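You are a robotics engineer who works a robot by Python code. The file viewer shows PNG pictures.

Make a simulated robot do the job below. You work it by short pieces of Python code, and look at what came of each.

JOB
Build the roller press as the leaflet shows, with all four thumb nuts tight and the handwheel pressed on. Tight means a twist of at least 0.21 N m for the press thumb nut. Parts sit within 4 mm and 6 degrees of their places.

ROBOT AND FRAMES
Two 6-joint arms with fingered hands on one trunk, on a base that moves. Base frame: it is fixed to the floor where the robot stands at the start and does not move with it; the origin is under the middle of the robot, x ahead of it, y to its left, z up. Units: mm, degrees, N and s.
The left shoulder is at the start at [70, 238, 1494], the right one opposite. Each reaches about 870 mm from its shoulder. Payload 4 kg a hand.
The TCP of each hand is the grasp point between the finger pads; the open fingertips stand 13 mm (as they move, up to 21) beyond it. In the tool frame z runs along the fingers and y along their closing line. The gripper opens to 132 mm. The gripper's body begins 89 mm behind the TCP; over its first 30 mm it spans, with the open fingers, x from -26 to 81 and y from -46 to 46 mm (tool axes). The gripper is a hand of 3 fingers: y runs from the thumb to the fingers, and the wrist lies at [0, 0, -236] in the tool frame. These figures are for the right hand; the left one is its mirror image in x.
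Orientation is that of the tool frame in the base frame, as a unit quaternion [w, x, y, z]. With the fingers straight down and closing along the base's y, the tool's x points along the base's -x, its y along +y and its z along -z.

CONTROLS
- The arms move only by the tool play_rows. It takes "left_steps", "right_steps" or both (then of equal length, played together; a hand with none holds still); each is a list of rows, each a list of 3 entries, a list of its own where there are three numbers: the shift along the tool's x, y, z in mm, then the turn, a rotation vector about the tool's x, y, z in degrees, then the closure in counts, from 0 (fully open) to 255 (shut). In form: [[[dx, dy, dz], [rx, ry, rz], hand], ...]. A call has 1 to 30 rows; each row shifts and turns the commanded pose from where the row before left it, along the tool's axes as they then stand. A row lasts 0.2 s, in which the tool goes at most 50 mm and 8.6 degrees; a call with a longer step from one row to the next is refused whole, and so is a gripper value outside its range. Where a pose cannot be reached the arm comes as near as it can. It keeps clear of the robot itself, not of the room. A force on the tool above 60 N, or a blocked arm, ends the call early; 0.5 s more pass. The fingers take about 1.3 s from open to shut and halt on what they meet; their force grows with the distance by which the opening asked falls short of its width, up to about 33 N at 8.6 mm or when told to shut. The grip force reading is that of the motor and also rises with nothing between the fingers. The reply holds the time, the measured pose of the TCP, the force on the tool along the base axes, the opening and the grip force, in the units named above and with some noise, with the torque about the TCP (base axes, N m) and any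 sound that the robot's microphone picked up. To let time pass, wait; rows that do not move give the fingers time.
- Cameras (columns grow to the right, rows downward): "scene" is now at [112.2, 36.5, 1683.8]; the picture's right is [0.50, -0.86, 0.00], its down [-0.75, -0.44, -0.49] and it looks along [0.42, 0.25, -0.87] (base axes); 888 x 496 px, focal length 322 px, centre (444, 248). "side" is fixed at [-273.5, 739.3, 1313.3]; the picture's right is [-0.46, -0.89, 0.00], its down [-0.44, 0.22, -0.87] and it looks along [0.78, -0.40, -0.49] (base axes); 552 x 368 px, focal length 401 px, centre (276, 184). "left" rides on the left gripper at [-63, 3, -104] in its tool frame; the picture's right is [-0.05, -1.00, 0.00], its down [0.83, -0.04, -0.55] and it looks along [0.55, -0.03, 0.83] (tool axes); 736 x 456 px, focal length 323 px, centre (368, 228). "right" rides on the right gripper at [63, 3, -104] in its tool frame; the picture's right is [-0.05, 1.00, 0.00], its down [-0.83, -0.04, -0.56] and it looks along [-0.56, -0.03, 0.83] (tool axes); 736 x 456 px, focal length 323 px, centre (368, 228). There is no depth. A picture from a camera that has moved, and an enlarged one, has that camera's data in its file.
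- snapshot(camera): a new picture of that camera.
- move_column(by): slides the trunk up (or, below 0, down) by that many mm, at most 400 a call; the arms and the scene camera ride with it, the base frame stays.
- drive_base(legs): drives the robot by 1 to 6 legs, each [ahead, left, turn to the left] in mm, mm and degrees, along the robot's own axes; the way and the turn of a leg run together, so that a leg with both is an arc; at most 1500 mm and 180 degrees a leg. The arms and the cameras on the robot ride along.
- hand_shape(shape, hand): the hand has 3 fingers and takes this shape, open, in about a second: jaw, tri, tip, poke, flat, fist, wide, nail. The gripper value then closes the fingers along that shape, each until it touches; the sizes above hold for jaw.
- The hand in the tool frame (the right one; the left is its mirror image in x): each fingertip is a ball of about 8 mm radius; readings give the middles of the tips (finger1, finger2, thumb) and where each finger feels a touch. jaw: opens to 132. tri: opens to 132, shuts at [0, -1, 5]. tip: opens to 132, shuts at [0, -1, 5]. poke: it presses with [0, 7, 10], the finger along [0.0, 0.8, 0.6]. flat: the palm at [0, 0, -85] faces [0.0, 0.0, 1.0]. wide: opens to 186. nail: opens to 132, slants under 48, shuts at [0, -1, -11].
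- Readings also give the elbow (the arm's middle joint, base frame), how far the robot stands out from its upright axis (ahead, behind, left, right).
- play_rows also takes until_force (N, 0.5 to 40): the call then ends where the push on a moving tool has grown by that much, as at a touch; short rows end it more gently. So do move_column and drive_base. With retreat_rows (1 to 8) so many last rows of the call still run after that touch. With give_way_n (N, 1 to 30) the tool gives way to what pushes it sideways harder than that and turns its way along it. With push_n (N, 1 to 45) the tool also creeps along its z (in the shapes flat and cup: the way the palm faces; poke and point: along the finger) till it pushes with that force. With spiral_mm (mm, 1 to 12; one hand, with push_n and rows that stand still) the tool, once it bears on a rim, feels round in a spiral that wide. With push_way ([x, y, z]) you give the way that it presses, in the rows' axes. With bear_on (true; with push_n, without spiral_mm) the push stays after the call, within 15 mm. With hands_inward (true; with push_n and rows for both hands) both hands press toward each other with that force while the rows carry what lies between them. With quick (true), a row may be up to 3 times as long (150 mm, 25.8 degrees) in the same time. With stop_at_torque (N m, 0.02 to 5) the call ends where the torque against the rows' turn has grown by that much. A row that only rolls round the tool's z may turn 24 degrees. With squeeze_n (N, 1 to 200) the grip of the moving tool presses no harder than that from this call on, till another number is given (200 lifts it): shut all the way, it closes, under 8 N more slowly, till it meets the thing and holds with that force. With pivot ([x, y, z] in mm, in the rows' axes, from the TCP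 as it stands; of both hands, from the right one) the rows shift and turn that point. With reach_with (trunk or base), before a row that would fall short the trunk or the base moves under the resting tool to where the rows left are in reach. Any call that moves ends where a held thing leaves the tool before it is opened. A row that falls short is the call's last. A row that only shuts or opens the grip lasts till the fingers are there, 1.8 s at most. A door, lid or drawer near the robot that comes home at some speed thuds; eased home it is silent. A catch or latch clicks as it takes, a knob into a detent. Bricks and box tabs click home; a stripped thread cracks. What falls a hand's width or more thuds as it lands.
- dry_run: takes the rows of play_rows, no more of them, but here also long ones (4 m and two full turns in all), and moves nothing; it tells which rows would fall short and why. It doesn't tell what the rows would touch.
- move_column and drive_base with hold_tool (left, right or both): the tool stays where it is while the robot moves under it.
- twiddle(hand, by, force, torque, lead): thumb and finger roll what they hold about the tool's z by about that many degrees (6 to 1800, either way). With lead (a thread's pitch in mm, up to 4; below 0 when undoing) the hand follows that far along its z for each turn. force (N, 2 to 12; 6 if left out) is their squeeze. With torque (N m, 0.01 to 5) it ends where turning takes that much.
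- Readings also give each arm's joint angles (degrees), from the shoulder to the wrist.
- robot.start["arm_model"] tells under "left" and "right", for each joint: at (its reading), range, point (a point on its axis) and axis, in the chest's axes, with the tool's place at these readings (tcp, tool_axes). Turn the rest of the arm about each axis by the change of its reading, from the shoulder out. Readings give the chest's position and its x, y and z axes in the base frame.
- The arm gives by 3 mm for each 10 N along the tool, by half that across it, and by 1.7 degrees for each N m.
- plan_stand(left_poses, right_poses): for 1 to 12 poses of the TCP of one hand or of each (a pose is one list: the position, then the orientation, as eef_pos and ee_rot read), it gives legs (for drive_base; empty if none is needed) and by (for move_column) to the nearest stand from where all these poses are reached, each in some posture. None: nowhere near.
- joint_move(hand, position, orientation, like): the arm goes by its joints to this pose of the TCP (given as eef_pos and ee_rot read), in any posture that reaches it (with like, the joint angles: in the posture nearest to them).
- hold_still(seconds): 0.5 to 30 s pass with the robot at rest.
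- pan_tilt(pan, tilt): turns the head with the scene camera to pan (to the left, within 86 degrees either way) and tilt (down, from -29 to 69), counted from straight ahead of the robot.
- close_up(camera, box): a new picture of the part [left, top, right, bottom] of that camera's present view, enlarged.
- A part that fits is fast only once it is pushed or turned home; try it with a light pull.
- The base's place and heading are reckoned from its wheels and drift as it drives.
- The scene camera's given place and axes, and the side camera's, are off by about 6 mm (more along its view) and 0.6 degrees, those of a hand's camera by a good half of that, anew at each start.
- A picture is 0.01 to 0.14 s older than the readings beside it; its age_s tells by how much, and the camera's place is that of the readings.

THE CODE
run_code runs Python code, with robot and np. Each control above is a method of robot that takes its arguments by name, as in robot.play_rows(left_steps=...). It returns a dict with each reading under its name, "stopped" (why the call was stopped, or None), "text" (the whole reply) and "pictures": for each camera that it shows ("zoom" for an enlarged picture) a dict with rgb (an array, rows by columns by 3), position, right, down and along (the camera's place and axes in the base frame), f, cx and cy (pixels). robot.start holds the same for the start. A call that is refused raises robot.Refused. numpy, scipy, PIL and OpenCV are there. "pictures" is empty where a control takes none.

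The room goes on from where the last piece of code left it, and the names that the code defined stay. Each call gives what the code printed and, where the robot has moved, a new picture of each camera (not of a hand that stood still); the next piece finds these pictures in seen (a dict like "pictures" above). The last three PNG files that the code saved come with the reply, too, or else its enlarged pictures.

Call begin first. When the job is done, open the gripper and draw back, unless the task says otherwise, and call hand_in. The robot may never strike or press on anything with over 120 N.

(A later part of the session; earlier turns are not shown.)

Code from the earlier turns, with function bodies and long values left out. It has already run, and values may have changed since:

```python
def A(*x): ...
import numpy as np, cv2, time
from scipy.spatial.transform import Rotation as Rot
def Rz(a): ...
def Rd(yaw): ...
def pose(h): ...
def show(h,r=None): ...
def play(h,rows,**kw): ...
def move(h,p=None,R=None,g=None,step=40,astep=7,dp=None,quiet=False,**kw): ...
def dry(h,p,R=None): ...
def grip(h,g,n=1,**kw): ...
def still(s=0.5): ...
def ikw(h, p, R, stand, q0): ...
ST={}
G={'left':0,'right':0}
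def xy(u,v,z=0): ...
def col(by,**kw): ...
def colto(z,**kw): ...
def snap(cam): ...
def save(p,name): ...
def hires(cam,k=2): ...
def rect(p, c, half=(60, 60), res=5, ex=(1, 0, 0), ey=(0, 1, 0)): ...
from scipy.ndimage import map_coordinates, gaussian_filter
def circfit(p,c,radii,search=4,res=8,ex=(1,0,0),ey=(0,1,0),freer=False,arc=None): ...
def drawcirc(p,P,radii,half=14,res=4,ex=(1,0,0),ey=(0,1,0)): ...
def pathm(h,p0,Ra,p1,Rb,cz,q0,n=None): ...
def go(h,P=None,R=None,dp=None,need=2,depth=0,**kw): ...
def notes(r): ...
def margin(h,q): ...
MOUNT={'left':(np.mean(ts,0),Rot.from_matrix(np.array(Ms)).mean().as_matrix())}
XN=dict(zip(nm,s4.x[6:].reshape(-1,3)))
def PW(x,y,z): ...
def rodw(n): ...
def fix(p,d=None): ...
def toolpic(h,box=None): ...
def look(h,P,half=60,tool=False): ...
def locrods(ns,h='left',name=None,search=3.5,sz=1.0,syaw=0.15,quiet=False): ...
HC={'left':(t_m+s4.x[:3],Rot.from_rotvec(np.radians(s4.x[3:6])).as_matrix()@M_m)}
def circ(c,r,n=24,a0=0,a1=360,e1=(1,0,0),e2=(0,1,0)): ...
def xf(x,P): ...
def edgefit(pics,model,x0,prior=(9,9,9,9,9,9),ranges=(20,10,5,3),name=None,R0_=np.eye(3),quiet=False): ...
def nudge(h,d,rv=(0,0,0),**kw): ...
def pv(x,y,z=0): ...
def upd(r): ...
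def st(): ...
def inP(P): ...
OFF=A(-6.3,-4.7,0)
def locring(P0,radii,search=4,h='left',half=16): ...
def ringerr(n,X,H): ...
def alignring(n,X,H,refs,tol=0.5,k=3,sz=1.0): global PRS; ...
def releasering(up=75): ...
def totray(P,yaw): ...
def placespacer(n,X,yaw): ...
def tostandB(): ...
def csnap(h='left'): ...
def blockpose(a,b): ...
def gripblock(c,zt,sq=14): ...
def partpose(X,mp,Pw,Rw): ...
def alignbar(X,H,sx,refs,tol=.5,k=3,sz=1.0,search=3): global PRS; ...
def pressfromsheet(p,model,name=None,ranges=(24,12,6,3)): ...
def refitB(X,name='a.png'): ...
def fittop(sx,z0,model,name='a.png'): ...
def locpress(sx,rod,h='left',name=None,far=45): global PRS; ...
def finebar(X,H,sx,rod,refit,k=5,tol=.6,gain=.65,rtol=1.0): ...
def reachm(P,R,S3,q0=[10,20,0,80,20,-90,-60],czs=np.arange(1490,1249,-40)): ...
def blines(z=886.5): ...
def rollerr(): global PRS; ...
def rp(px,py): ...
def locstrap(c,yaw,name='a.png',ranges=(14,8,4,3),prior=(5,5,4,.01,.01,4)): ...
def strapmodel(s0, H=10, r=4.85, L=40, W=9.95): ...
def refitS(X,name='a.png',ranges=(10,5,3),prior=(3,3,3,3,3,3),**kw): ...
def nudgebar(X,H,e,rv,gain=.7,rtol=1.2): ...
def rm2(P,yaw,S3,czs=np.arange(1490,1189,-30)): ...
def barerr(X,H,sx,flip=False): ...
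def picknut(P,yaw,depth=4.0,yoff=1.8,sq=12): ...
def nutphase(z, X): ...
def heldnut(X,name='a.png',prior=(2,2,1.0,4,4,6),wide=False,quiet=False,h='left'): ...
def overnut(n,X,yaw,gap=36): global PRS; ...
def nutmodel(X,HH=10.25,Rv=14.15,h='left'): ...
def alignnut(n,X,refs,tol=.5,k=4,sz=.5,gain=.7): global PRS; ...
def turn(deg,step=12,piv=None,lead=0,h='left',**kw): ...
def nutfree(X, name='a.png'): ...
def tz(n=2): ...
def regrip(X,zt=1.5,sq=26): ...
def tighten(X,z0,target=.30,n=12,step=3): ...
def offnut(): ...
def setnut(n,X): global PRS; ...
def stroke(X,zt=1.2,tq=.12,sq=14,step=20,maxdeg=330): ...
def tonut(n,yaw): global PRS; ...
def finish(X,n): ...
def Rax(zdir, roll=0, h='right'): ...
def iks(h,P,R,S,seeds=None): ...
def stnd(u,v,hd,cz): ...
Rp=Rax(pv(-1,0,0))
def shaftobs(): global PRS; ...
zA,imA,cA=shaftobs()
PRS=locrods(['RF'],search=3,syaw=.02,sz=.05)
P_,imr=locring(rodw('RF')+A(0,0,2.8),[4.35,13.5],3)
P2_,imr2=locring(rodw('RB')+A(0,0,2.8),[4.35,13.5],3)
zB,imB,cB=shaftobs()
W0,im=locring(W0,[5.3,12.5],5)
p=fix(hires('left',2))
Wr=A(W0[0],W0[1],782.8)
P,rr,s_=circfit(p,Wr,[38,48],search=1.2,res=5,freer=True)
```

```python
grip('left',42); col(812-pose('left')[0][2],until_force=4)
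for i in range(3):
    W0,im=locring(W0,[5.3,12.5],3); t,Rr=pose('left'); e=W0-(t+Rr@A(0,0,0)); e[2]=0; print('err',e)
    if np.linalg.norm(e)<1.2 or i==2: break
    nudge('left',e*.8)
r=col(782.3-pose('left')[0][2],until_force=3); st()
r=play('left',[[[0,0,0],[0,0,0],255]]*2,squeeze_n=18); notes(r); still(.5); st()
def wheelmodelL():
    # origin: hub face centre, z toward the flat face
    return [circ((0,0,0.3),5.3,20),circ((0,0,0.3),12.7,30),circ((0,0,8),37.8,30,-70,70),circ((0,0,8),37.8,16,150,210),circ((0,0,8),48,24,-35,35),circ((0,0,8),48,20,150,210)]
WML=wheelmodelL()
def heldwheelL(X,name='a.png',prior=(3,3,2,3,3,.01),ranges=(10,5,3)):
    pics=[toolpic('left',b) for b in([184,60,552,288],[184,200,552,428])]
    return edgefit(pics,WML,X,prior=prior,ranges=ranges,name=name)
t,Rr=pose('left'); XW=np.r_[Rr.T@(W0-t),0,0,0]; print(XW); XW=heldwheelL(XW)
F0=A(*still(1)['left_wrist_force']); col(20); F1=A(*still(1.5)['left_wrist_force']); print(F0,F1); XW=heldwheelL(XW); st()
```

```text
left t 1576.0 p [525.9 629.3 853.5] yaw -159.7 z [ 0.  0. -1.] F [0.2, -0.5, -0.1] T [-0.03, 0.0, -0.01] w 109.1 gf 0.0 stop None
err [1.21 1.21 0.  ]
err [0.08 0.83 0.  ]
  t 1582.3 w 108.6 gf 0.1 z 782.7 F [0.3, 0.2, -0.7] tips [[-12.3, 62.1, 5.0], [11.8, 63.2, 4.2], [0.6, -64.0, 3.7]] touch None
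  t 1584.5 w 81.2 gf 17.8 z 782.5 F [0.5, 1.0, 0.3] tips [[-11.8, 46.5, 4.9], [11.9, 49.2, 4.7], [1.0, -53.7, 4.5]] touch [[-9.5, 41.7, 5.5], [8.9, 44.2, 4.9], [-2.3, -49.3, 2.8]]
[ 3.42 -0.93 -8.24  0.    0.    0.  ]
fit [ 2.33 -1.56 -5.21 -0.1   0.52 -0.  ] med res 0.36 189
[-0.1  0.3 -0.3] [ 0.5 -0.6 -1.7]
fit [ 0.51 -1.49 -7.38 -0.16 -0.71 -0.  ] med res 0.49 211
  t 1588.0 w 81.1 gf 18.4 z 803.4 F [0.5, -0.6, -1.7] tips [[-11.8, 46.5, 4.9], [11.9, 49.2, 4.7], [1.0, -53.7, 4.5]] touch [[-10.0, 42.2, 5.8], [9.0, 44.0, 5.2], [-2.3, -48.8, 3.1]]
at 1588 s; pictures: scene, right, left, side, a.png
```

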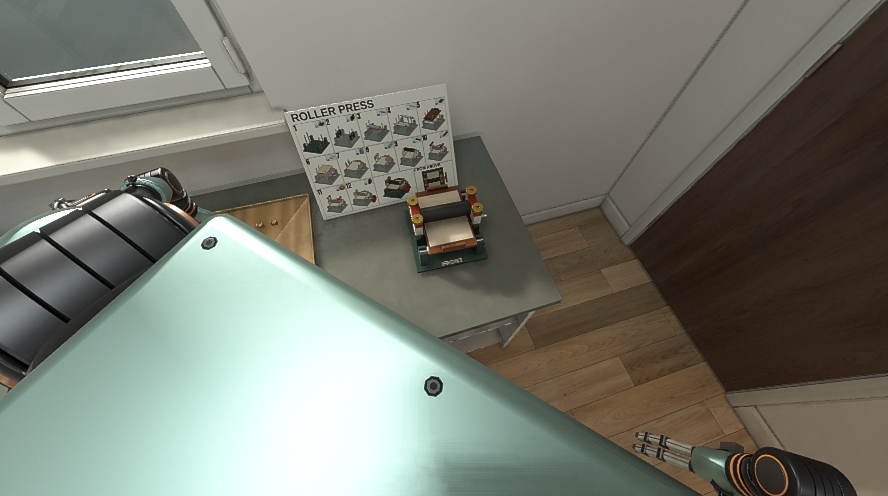

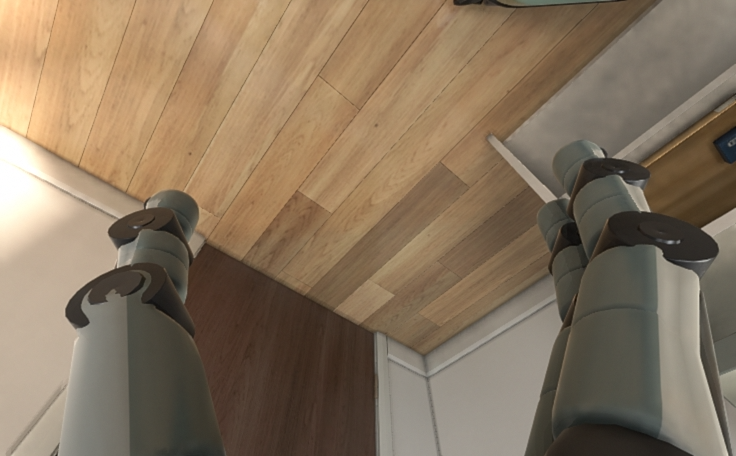

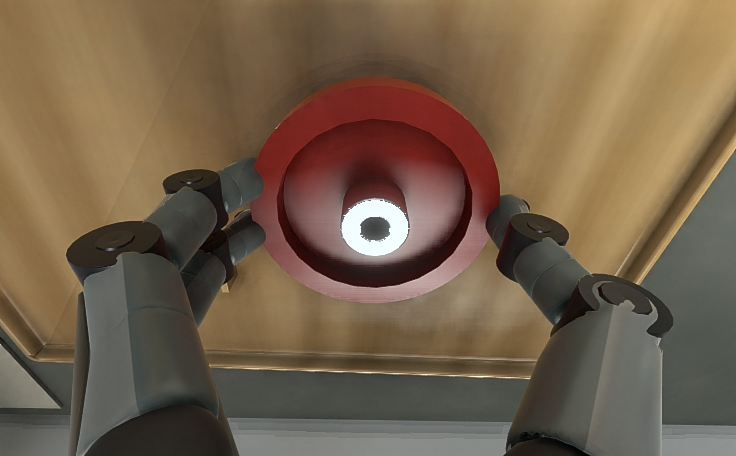

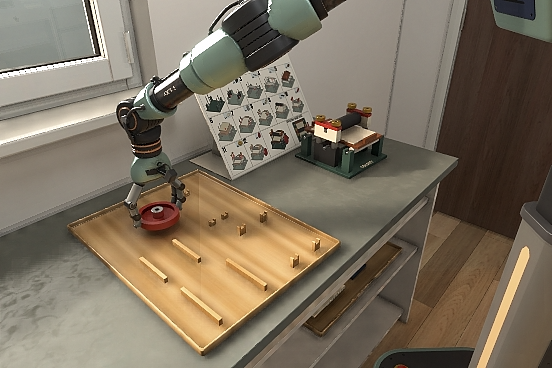

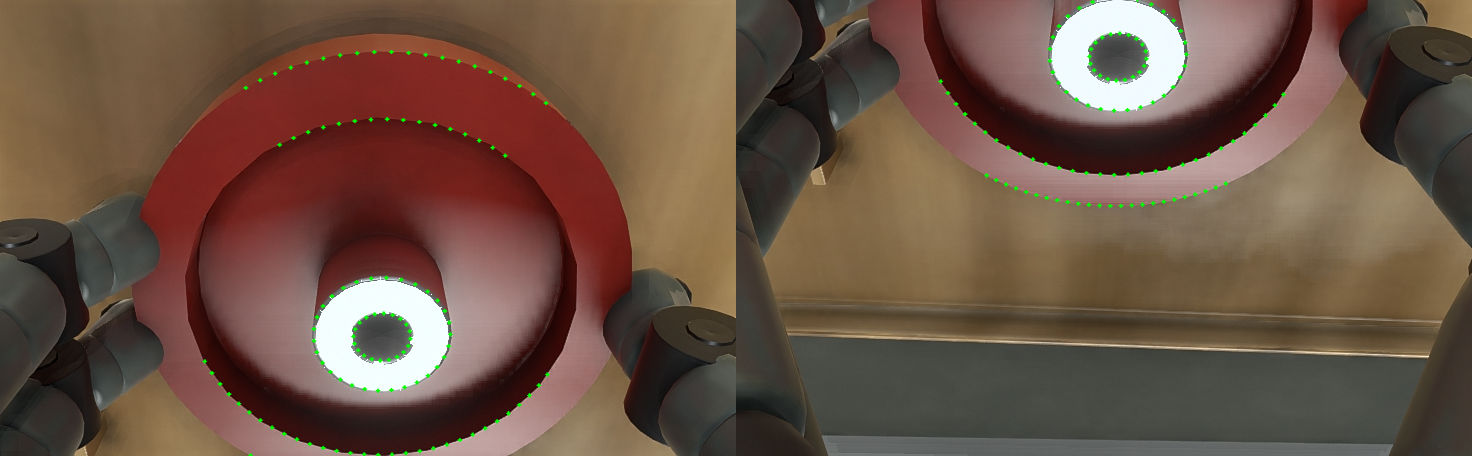

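```python
Hc=xy(415,-205,925)
for cz in(1230,1300,1370,1430):
    S=stnd(45,-210,20,cz); print(cz)
    for roll in(-90,0,90):
        l=iks('left',Hc,Rax(pv(1,0,0),roll,'left'),S,[[0,30,0,90,a,-80,c] for a in(-90,90) for c in(-90,90)]); print('  L roll',roll,'y',Rax(pv(1,0,0),roll,'left')[:,1].round(1),[(q.round(0).tolist(),round(margin('left',q))) for q in l[:2]])
    for dx in(20,90):
        a=iks('right',Hc+pv(dx,0,0),Rp,S,[[0,30,0,90,90,-80,0]]); print('  R',dx,[(q.round(0).tolist(),round(margin('right',q))) for q in a[:2]])
    l=iks('left',xy(430,-60,900),Rd(200),S,[[0,30,0,90,0,-80,-90]]); print('  L down',[(q.round(0).tolist(),round(margin('left',q))) for q in l[:2]])
```

```text
1230
  L roll -90 y [ 0.  0. -1.] [([-6.0, 3.0, 0.0, 104.0, -87.0, 92.0, -82.0], 12), ([-6.0, 3.0, 0.0, 104.0, 93.0, -92.0, 98.0], 12)]
  L roll 0 y [1.  0.3 0. ] [([-6.0, 3.0, 0.0, 104.0, 93.0, -92.0, 8.0], 12)]
  L roll 90 y [0. 0. 1.] [([-6.0, 3.0, 0.0, 104.0, -87.0, 92.0, 98.0], 12), ([-6.0, 3.0, 0.0, 104.0, 93.0, -92.0, -82.0], 12)]
  R 20 [([-10.0, 1.0, 0.0, 108.0, 90.0, -87.0, 8.0], 10)]
  R 90 [([-11.0, 17.0, 0.0, 107.0, 106.0, -83.0, 6.0], 26)]
  L down []
1300
  L roll -90 y [ 0.  0. -1.] [([-5.0, 2.0, 0.0, 91.0, -88.0, 92.0, -94.0], 11), ([-5.0, 2.0, 0.0, 91.0, 92.0, -92.0, 86.0], 11)]
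  L roll 0 y [1.  0.3 0. ] [([-5.0, 2.0, 0.0, 91.0, 92.0, -92.0, -4.0], 11)]
  L roll 90 y [0. 0. 1.] [([-5.0, 2.0, 0.0, 91.0, -88.0, 92.0, 86.0], 11), ([-5.0, 2.0, 0.0, 91.0, 92.0, -92.0, -94.0], 11)]
  R 20 [([-9.0, 1.0, 0.0, 95.0, 91.0, -88.0, -4.0], 10)]
  R 90 [([-10.0, 13.0, 0.0, 94.0, 103.0, -87.0, -6.0], 22)]
  L down []
1370
  L roll -90 y [ 0.  0. -1.] [([-2.0, 2.0, 0.0, 74.0, -89.0, 93.0, -108.0], 11), ([-2.0, 2.0, 0.0, 74.0, 91.0, -93.0, 72.0], 11)]
  L roll 0 y [1.  0.3 0. ] [([-2.0, 2.0, 0.0, 74.0, 91.0, -93.0, -18.0], 11)]
  L roll 90 y [0. 0. 1.] [([-2.0, 2.0, 0.0, 74.0, -89.0, 93.0, 72.0], 11), ([-2.0, 2.0, 0.0, 74.0, 91.0, -93.0, -108.0], 11)]
  R 20 [([-5.0, 1.0, 0.0, 78.0, 91.0, -88.0, -18.0], 10)]
  R 90 [([-6.0, 10.0, 0.0, 77.0, 101.0, -90.0, -19.0], 19)]
  L down [([-5.0, -20.0, 0.0, 113.0, -21.0, -107.0, -98.0], -11)]
1430
  L roll -90 y [ 0.  0. -1.] [([5.0, 1.0, 0.0, 54.0, -90.0, 93.0, -121.0], 10), ([5.0, 1.0, 0.0, 54.0, 90.0, -93.0, 59.0], 10)]
  L roll 0 y [1.  0.3 0. ] [([5.0, 1.0, 0.0, 54.0, 90.0, -93.0, -31.0], 10)]
  L roll 90 y [0. 0. 1.] [([5.0, 1.0, 0.0, 54.0, -90.0, 93.0, 59.0], 10), ([5.0, 1.0, 0.0, 54.0, 90.0, -93.0, -121.0], 10)]
  R 20 [([1.0, 0.0, 0.0, 59.0, 92.0, -88.0, -30.0], 9)]
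  R 90 [([1.0, 8.0, 0.0, 57.0, 98.0, -92.0, -31.0], 17)]
  L down [([-6.0, -17.0, 0.0, 104.0, -17.0, -98.0, -94.0], -8)]
at 1588 s; pictures: none, as the robot has not moved
```

```python
col(70); go('left',xy(520,260,890),Rd(200),quiet=True); colto(1450,hold_tool='left')
tr,Rr=pose('right'); move('right',tr+A(0,0,40)); print(ST['chest position'],ST['left_joint angles'])
XW=heldwheelL(XW)
c=ST['robot x, y, heading']; S=(c[0],c[1],20,1450)
q,e=ikw('left',*pose('left'),S,ST['left_joint angles']); print(q.round(0),e,margin('left',q))
r=upd(robot.drive_base(legs=[[0,0,float(20-c[2])]],hold_tool='left')); notes(r); print(ST['robot x, y, heading'],ST['stopped'],ST['left_joint angles']); show('left'); show('right')
```

```text
trunk -> 1490 margin 8.9
  >> left hand out of reach, approached as far as the arm can: row 1
right t 1596.3 p [ 118.6 -450.3  958.3] yaw -25.9 z [ 0.  0. -1.] F [-0.9, -0.1, -0.1] T [-0.02, 0.02, -0.01] w 132.1 gf 0.0 stop None
[36.8, 27.6, 1472.5] [-65.5, 74.3, 0.0, 101.1, 54.9, -29.5, -22.3]
fit [ 0.9  -1.8  -7.47  0.07 -0.98 -0.  ] med res 0.47 211
[ 10.   3.   0.  82.   3. -93. -90.] 1.0118128656477576e-12 12.122944230521137
[38.8, 30.1, 18.0] None [9.8, 2.5, 0.0, 79.1, 2.3, -88.9, -90.1]
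left t 1603.1 p [402.9 417.1 888.7] yaw -161.5 z [-0.    0.01 -1.  ] F [-0.3, 0.9, -2.5] T [0.01, 0.01, 0.04] w 80.2 gf 17.9 stop None
right t 1603.1 p [ 427.9 -258.6  958. ] yaw 17.9 z [-0. -0. -1.] F [0.0, 0.1, -0.2] T [0.02, -0.03, 0.0] w 132.1 gf 0.2 stop None
at 1603 s; pictures: scene, right, left, side, a.png
```

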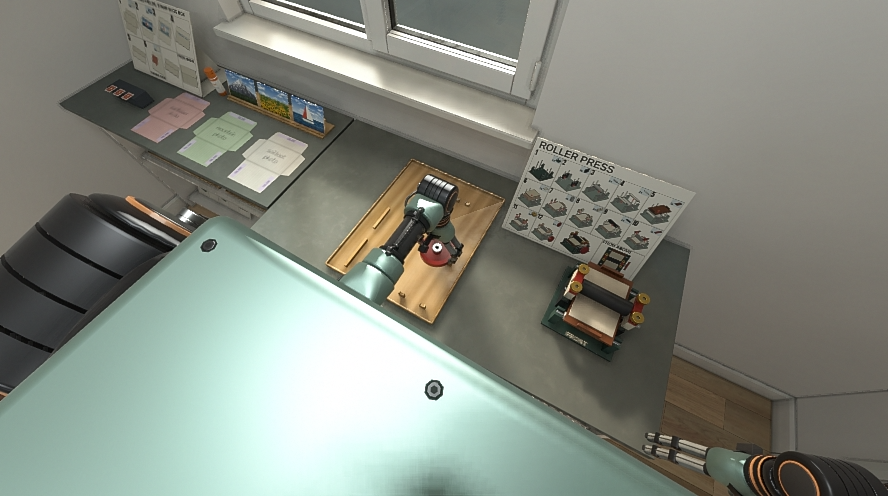

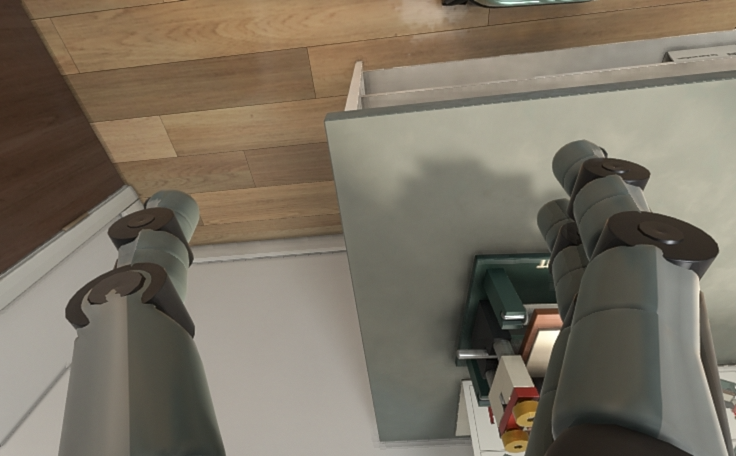

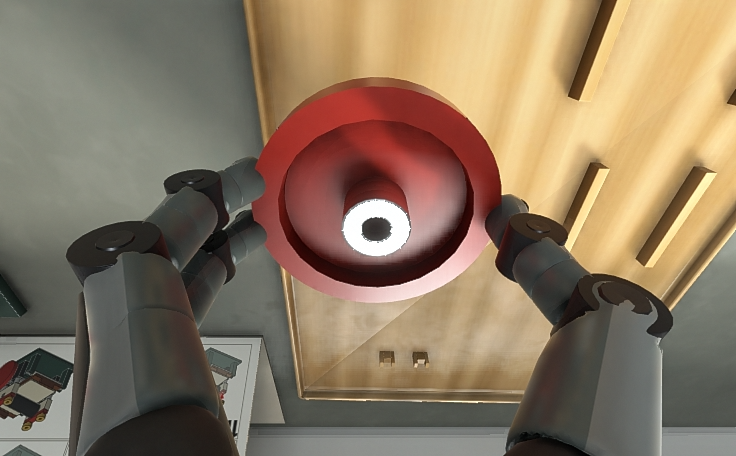

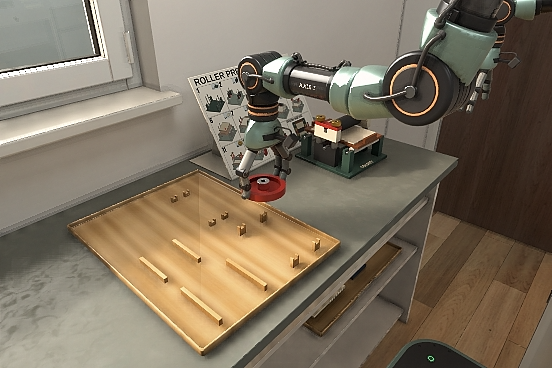

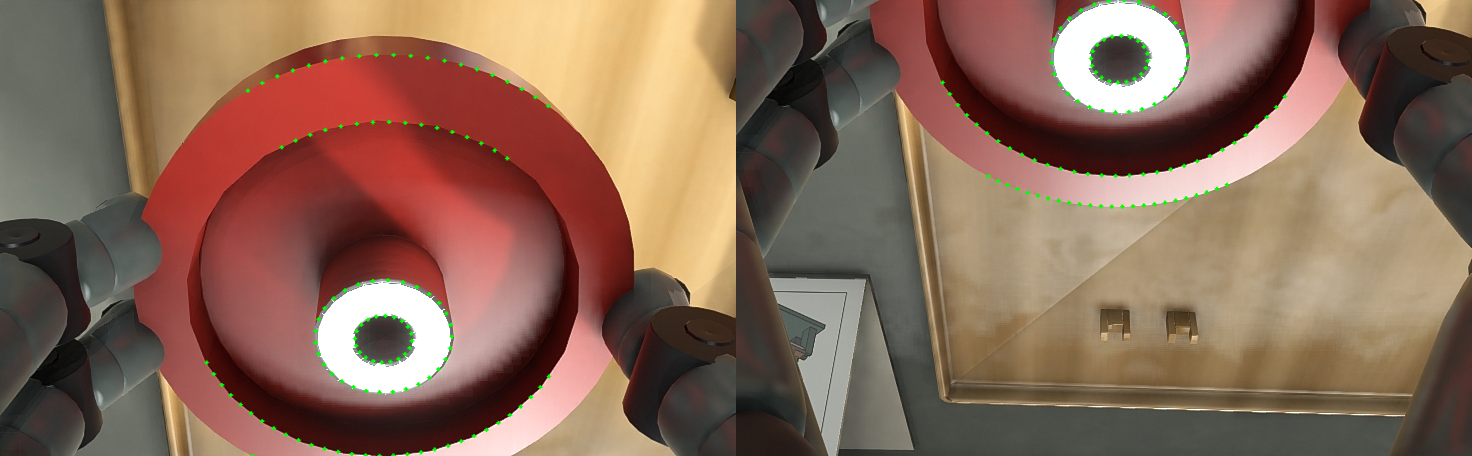

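```python
def RB(x,y,z):
    c=ST['robot x, y, heading']; return A(c[0],c[1],0)+Rz(c[2])@A(x,y,z)
def inR(P):
    c=ST['robot x, y, heading']; return Rz(-c[2])@(np.array(P)-A(c[0],c[1],0))
print(inP(RB(0,0,0)))
RLh=Rax(pv(1,0,0),90,'left')
go('left',RB(430,200,930),quiet=True); colto(1400,hold_tool='left')
print(dry('left',RB(385,0,930),RLh))
move('left',RB(385,0,930),RLh,astep=5); print(ST['left_joint angles']); XW=heldwheelL(XW); st(); show('right')
robot.pan_tilt(pan=0,tilt=55)
```

```text
[-170.3  -571.9     0.04]
every row is in reach
left fingertips at the last pose, as now bent (base frame): [[396.0, 142.0, 974.0], [418.0, 150.0, 977.0], [407.0, 147.0, 874.0]]
left t 1611.0 p [405.  150.5 925.7] yaw -162.1 z [ 0.31 -0.95 -0.  ] F [-0.5, 0.0, -1.9] T [-0.02, -0.02, -0.01] w 78.8 gf 17.9 stop None
[2.4, 0.0, 0.0, 63.4, 90.0, -90.2, -114.2]
fit [-0.21 -2.59 -7.53  0.21 -1.43 -0.  ] med res 0.47 216
  t 1611.0 w 78.8 gf 17.9 z 925.7 F [-0.5, 0.0, -1.9] tips [[-11.8, 44.7, 5.2], [12.3, 48.5, 4.7], [1.0, -53.7, 4.5]] touch [[-9.6, 40.0, 5.1], [9.2, 43.0, 5.5], [-1.0, -50.0, 2.6]]
right t 1611.0 p [ 427.7 -259.3  885.5] yaw 17.9 z [-0. -0. -1.] F [0.3, -0.7, 0.5] T [0.0, -0.01, -0.01] w 132.1 gf 0.0 stop None
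at 1612 s; pictures: scene, right, left, side, a.png
```

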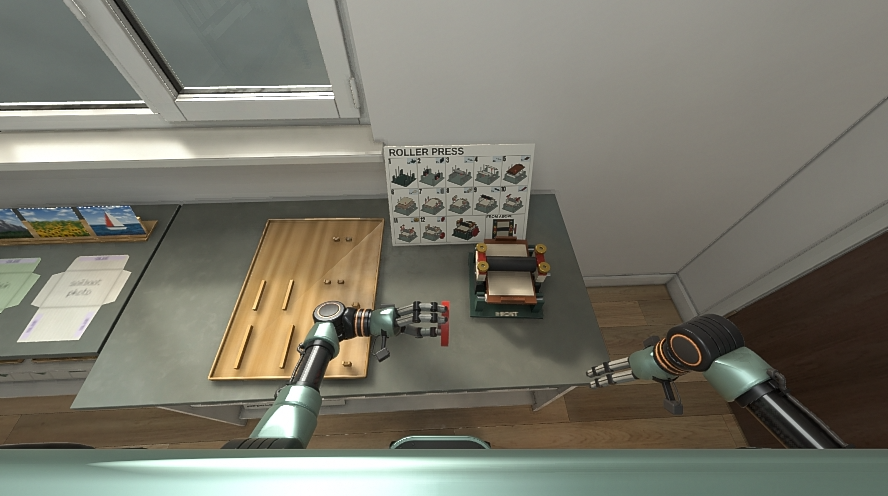

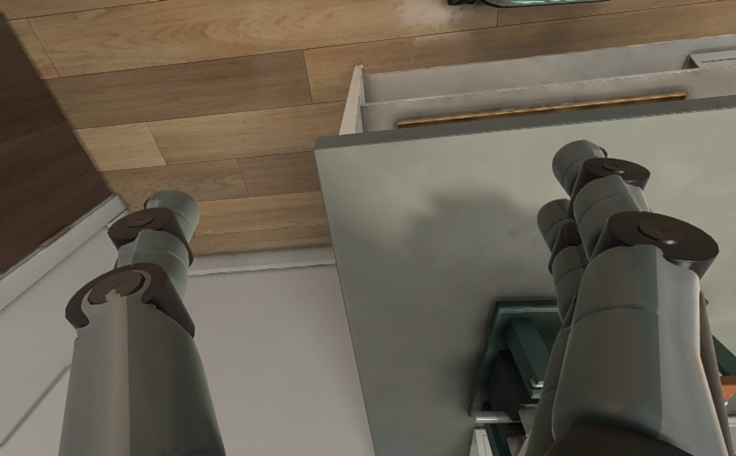

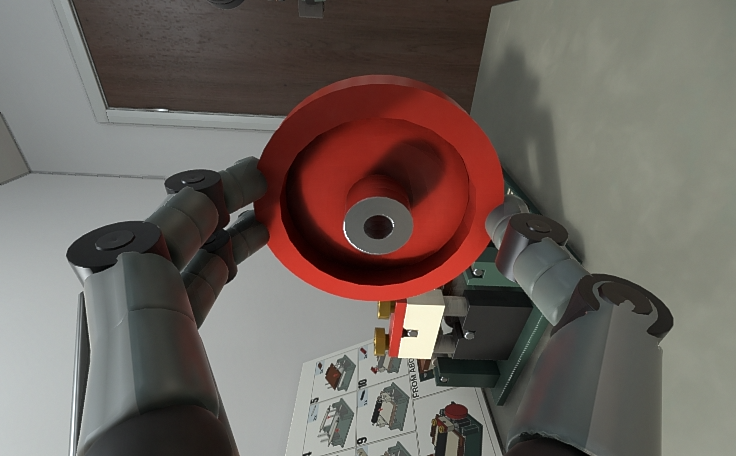

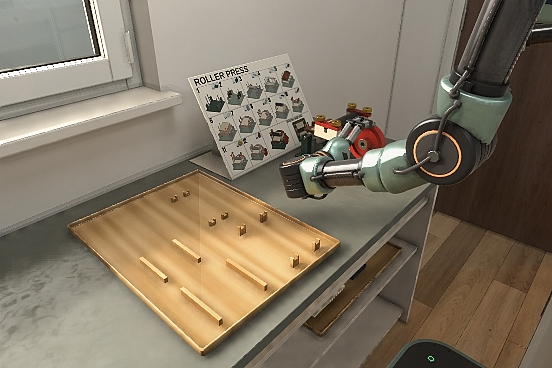

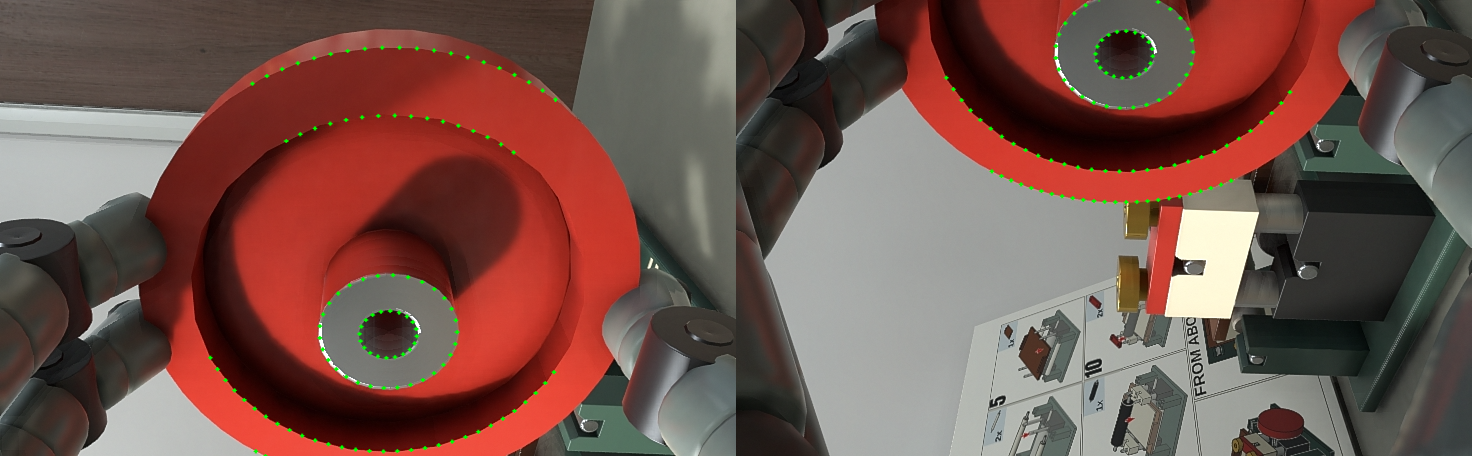

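```python
r=upd(robot.drive_base(legs=[[0,-185,0]])); notes(r); print(ST['robot x, y, heading'],inP(RB(0,0,0)),ST['stopped'])
def wheelw():
    t,R=pose('left'); Rw=R@Rot.from_rotvec(np.radians(XW[3:6])).as_matrix(); return t+R@xf(XW,A(0,0,16)),Rw[:,2]
XW=heldwheelL(XW); Cw,aw=wheelw(); print(inR(Cw),aw)
Rr=Rax(-aw); T=Cw+aw*115
print(pathm('right',*pose('right'),T,Rr,None,ST['right_joint angles']),dry('right',T,Rr))
G['right']=0
move('right',T,Rr,astep=6); print(ST['right_joint angles']); st()
```

```text
[91.4, -144.0, 18.2] [  11.56 -574.58    0.04] None
fit [-0.55 -2.53 -7.28  0.47  0.34 -0.  ] med res 0.49 209
[388.64  -9.17 925.22] [ 0.31 -0.95 -0.01]
(np.float64(7.033289838133186), array([  4.92,  13.25,   0.  ,  56.45, 101.49, -97.57, -27.78])) every row is in reach
right fingertips at the last pose, as now bent (base frame): [[568.0, -112.0, 936.0], [568.0, -111.0, 912.0], [427.0, -159.0, 924.0]]
right t 1619.9 p [ 501.1 -138.4  922.4] yaw 144.1 z [-0.31  0.95  0.01] F [-0.3, 0.0, 1.2] T [-0.02, -0.02, -0.01] w 132.1 gf 0.1 stop None
[4.8, 13.5, 0.0, 56.6, 101.8, -97.5, -27.7]
  t 1619.9 w 79.5 gf 18.6 z 928.4 F [0.3, 0.3, -1.8] tips [[-12.4, 46.1, 6.3], [12.3, 48.5, 4.7], [1.0, -53.7, 4.5]] touch [[-10.3, 40.5, 6.8], [9.4, 43.8, 4.8], [-0.3, -48.5, 2.9]]
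at 1620 s; pictures: scene, right, left, side, a.png
```

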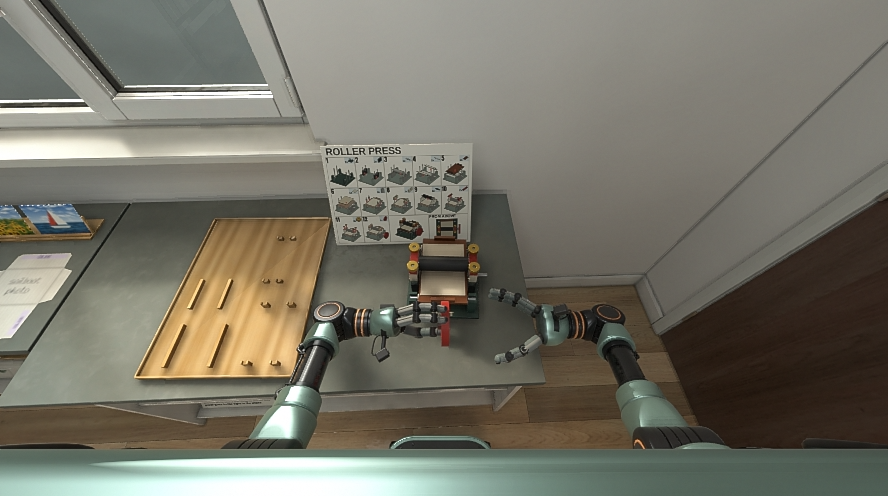

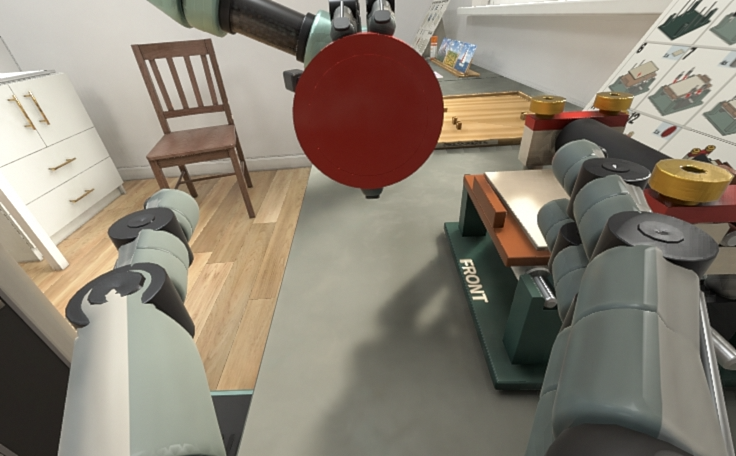

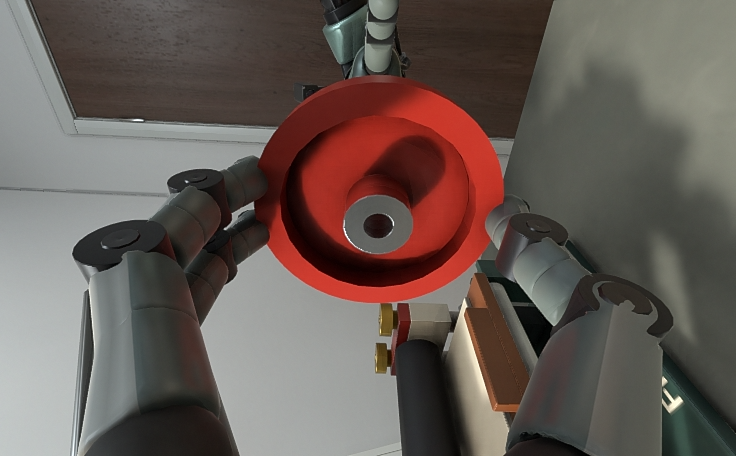

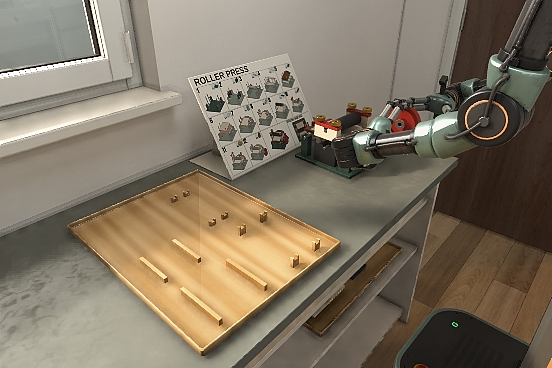

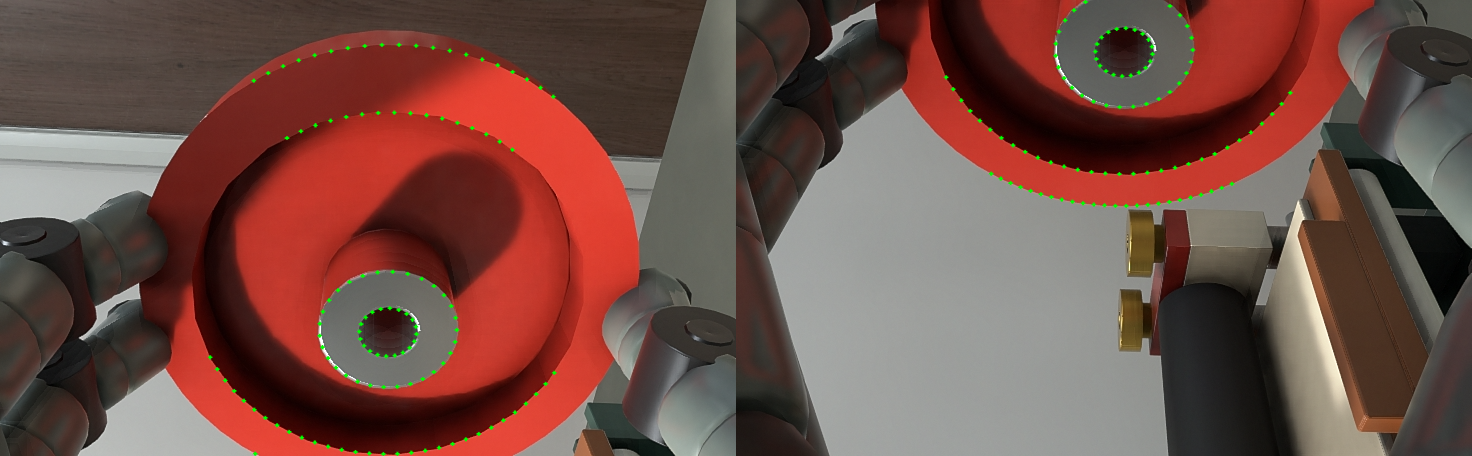

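```python
print(MOUNT.keys(),HC.keys(),MOUNT['right'],HC['left'][0],MOUNT['left'][0])
if 'right' not in HC: HC['right']=(MOUNT['right'][0].copy(),MOUNT['right'][1].copy())
def wheelmodelR(X,hid=True):
    # origin: flat face centre, z toward the hub
    R=Rot.from_rotvec(np.radians(X[3:6])).as_matrix(); o=R.T@(HC['right'][0]-np.array(X[:3])); D=np.hypot(o[0],o[1]); a=np.degrees(np.arccos(min(1,48/D)))
    m=[circ((0,0,0),47.9,30,132,235)]
    m+=[circ((0,0,0),47.9,8,a+2,62),circ((0,0,0),47.9,10,-72,-a-2)] if a<56 else []
    if a>12: m.append(circ((0,0,16),47.9,20,-a+4,a-4))
    if not hid: m+=[circ((0,0,0),47.9,14,62,132),circ((0,0,0),47.9,12,235,288)]
    return m
def heldwheelR(X,name='a.png',prior=(5,5,5,3,3,.01),ranges=((14,8),(5,3)),hid=True,quiet=False):
    p=hires('right',2); p['position']=HC['right'][0].copy(); p['right'],p['down'],p['along']=HC['right'][1].T; p['cam']=None
    X=np.array(X,float)
    for rg in ranges: X=edgefit([p],wheelmodelR(X,hid),X,prior=prior,ranges=rg,name=name,quiet=quiet or rg!=ranges[-1])
    return X
def predR():
    t,R=pose('left'); Rw=R@Rot.from_rotvec(np.radians(XW[3:6])).as_matrix(); P=t+R@xf(XW,A(0,0,24)); tr,Rr=pose('right'); ax=Rr.T@(-Rw[:,2])
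    return np.r_[Rr.T@(P-tr),-np.degrees(ax[1]),np.degrees(ax[0]),0]
Xp=predR(); print('pred',Xp); XR=heldwheelR(Xp,hid=False,prior=(5,5,5,.3,.3,.01),name='b.png')
Cw,aw=wheelw(); move('right',Cw+aw*35,Rax(-aw),step=25,g=20); XW=heldwheelL(XW,name='c.png')
Xp=predR(); print('pred',Xp); XR=heldwheelR(Xp,prior=(5,5,5,.3,.3,.01))
```

```text
Traceback (most recent call last):
  File "code247", line 1, in <module>
    print(MOUNT.keys(),HC.keys(),MOUNT['right'],HC['left'][0],MOUNT['left'][0])
                                 ~~~~~^^^^^^^^^
KeyError: 'right'
at 1620 s; pictures: none, as the robot has not moved
```

```python
def mountof(h):
    p=snap(h); t,R=pose(h); C=Rot.from_matrix(np.array([p['right'],p['down'],p['along']]).T).as_matrix()
    return R.T@(np.array(p['position'])-t),R.T@C,p['f']
print(mountof('right')); print(MOUNT['left'],HC['left'])
Mx=np.diag([-1.,1,1]); ML=MOUNT['left'][1]
MOUNT['right']=(Mx@MOUNT['left'][0],Mx@ML@np.diag([-1.,1,1])); print(MOUNT['right'])
HC['right']=(MOUNT['right'][0].copy(),MOUNT['right'][1].copy())
def wheelmodelR(X,hid=True):
    # origin: flat face centre, z toward the hub
    R=Rot.from_rotvec(np.radians(X[3:6])).as_matrix(); o=R.T@(HC['right'][0]-np.array(X[:3])); D=np.hypot(o[0],o[1]); a=np.degrees(np.arccos(min(1,48/D)))
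    m=[circ((0,0,0),47.9,30,132,235)]
    m+=[circ((0,0,0),47.9,8,a+2,62),circ((0,0,0),47.9,10,-72,-a-2)] if a<56 else []
    if a>12: m.append(circ((0,0,16),47.9,20,-a+4,a-4))
    if not hid: m+=[circ((0,0,0),47.9,14,62,132),circ((0,0,0),47.9,12,235,288)]
    return m
def heldwheelR(X,name='a.png',prior=(5,5,5,3,3,.01),ranges=((14,8),(5,3)),hid=True,quiet=False):
    p=hires('right',2); p['position']=HC['right'][0].copy(); p['right'],p['down'],p['along']=HC['right'][1].T; p['cam']=None
    X=np.array(X,float)
    for rg in ranges: X=edgefit([p],wheelmodelR(X,hid),X,prior=prior,ranges=rg,name=name,quiet=quiet or rg!=ranges[-1])
    return X
def predR():
    t,R=pose('left'); Rw=R@Rot.from_rotvec(np.radians(XW[3:6])).as_matrix(); P=t+R@xf(XW,A(0,0,24)); tr,Rr=pose('right'); ax=Rr.T@(-Rw[:,2])
    return np.r_[Rr.T@(P-tr),-np.degrees(ax[1]),np.degrees(ax[0]),0]
Xp=predR(); print('pred',Xp); XR=heldwheelR(Xp,hid=False,prior=(5,5,5,.3,.3,.01),name='b.png',ranges=((24,14),(8,5,3)))
CALR=[(Xp.copy(),XR.copy())]
```

```text
(array([  64.47,    1.92, -103.85]), array([[-0.05, -0.83, -0.56],
       [ 1.  , -0.04, -0.03],
       [-0.  , -0.56,  0.83]]), 322.6)
(array([ -63.32,    3.29, -104.  ]), array([[-0.05,  0.83,  0.55],
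       [-1.  , -0.04, -0.03],
       [-0.  , -0.55,  0.83]])) (array([ -65.85,    4.33, -106.85]), array([[-0.05,  0.83,  0.55],
       [-1.  , -0.04, -0.03],
       [ 0.  , -0.55,  0.83]]))
(array([  63.32,    3.29, -104.  ]), array([[-0.05, -0.83, -0.55],
       [ 1.  , -0.04, -0.03],
       [ 0.  , -0.55,  0.83]]))
pred [  2.26  -1.9  106.6    0.15   0.01   0.  ]
fit [  5.7    0.44 105.28   0.2   -0.05  -0.  ] med res 0.38 94
at 1620 s; pictures: b.png
```

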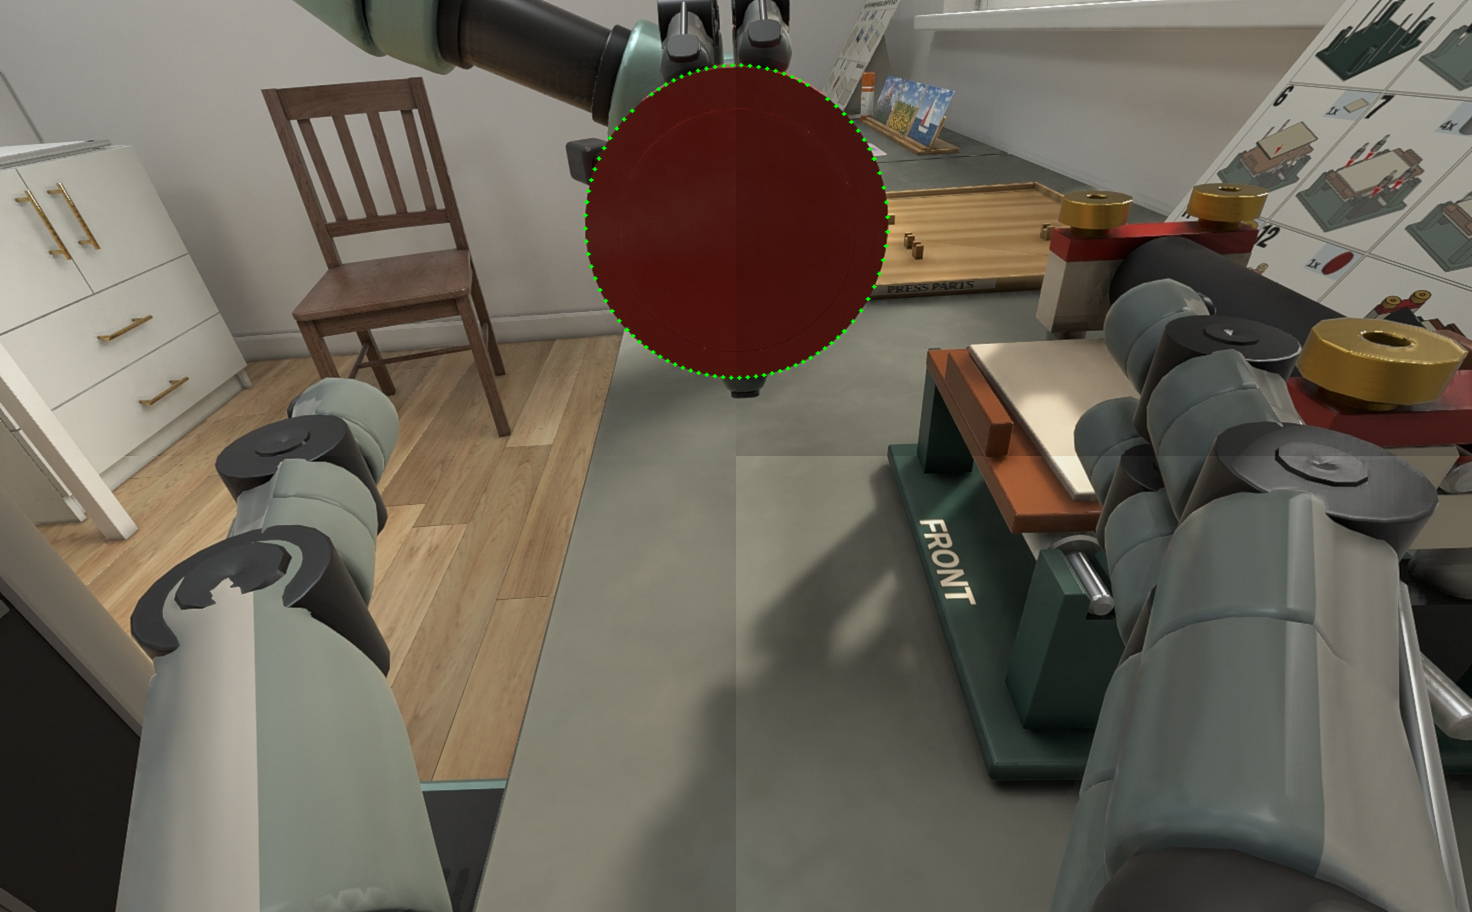

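```python
Cw,aw=wheelw(); move('right',Cw+aw*35,Rax(-aw),step=25,g=10); XW=heldwheelL(XW,name='c.png')
Xp=predR(); print('pred',Xp); XR=heldwheelR(Xp+A(3,2,-1,0,0,0),prior=(5,5,5,.3,.3,.01)); CALR.append((Xp.copy(),XR.copy()))
print(ST['right_fingertips'])
```

```text
right t 1621.3 p [472.5 -64.3 928.4] yaw 93.0 z [-0.32  0.95  0.01] F [-0.3, -0.2, 0.0] T [0.03, -0.01, -0.03] w 125.9 gf 0.0 stop None
fit [-0.59 -2.54 -7.27  0.5   0.45 -0.  ] med res 0.48 209
pred [-3.02  2.35 27.42 -0.16  0.06  0.  ]
fit [-0.45  3.3  25.25 -0.08  0.02  0.  ] med res 0.65 68
[[12.1, 70.8, 5.8], [-12.2, 71.0, 4.6], [0.3, -72.9, 3.8]]
at 1621 s; pictures: scene, right, side, c.png, a.png
```

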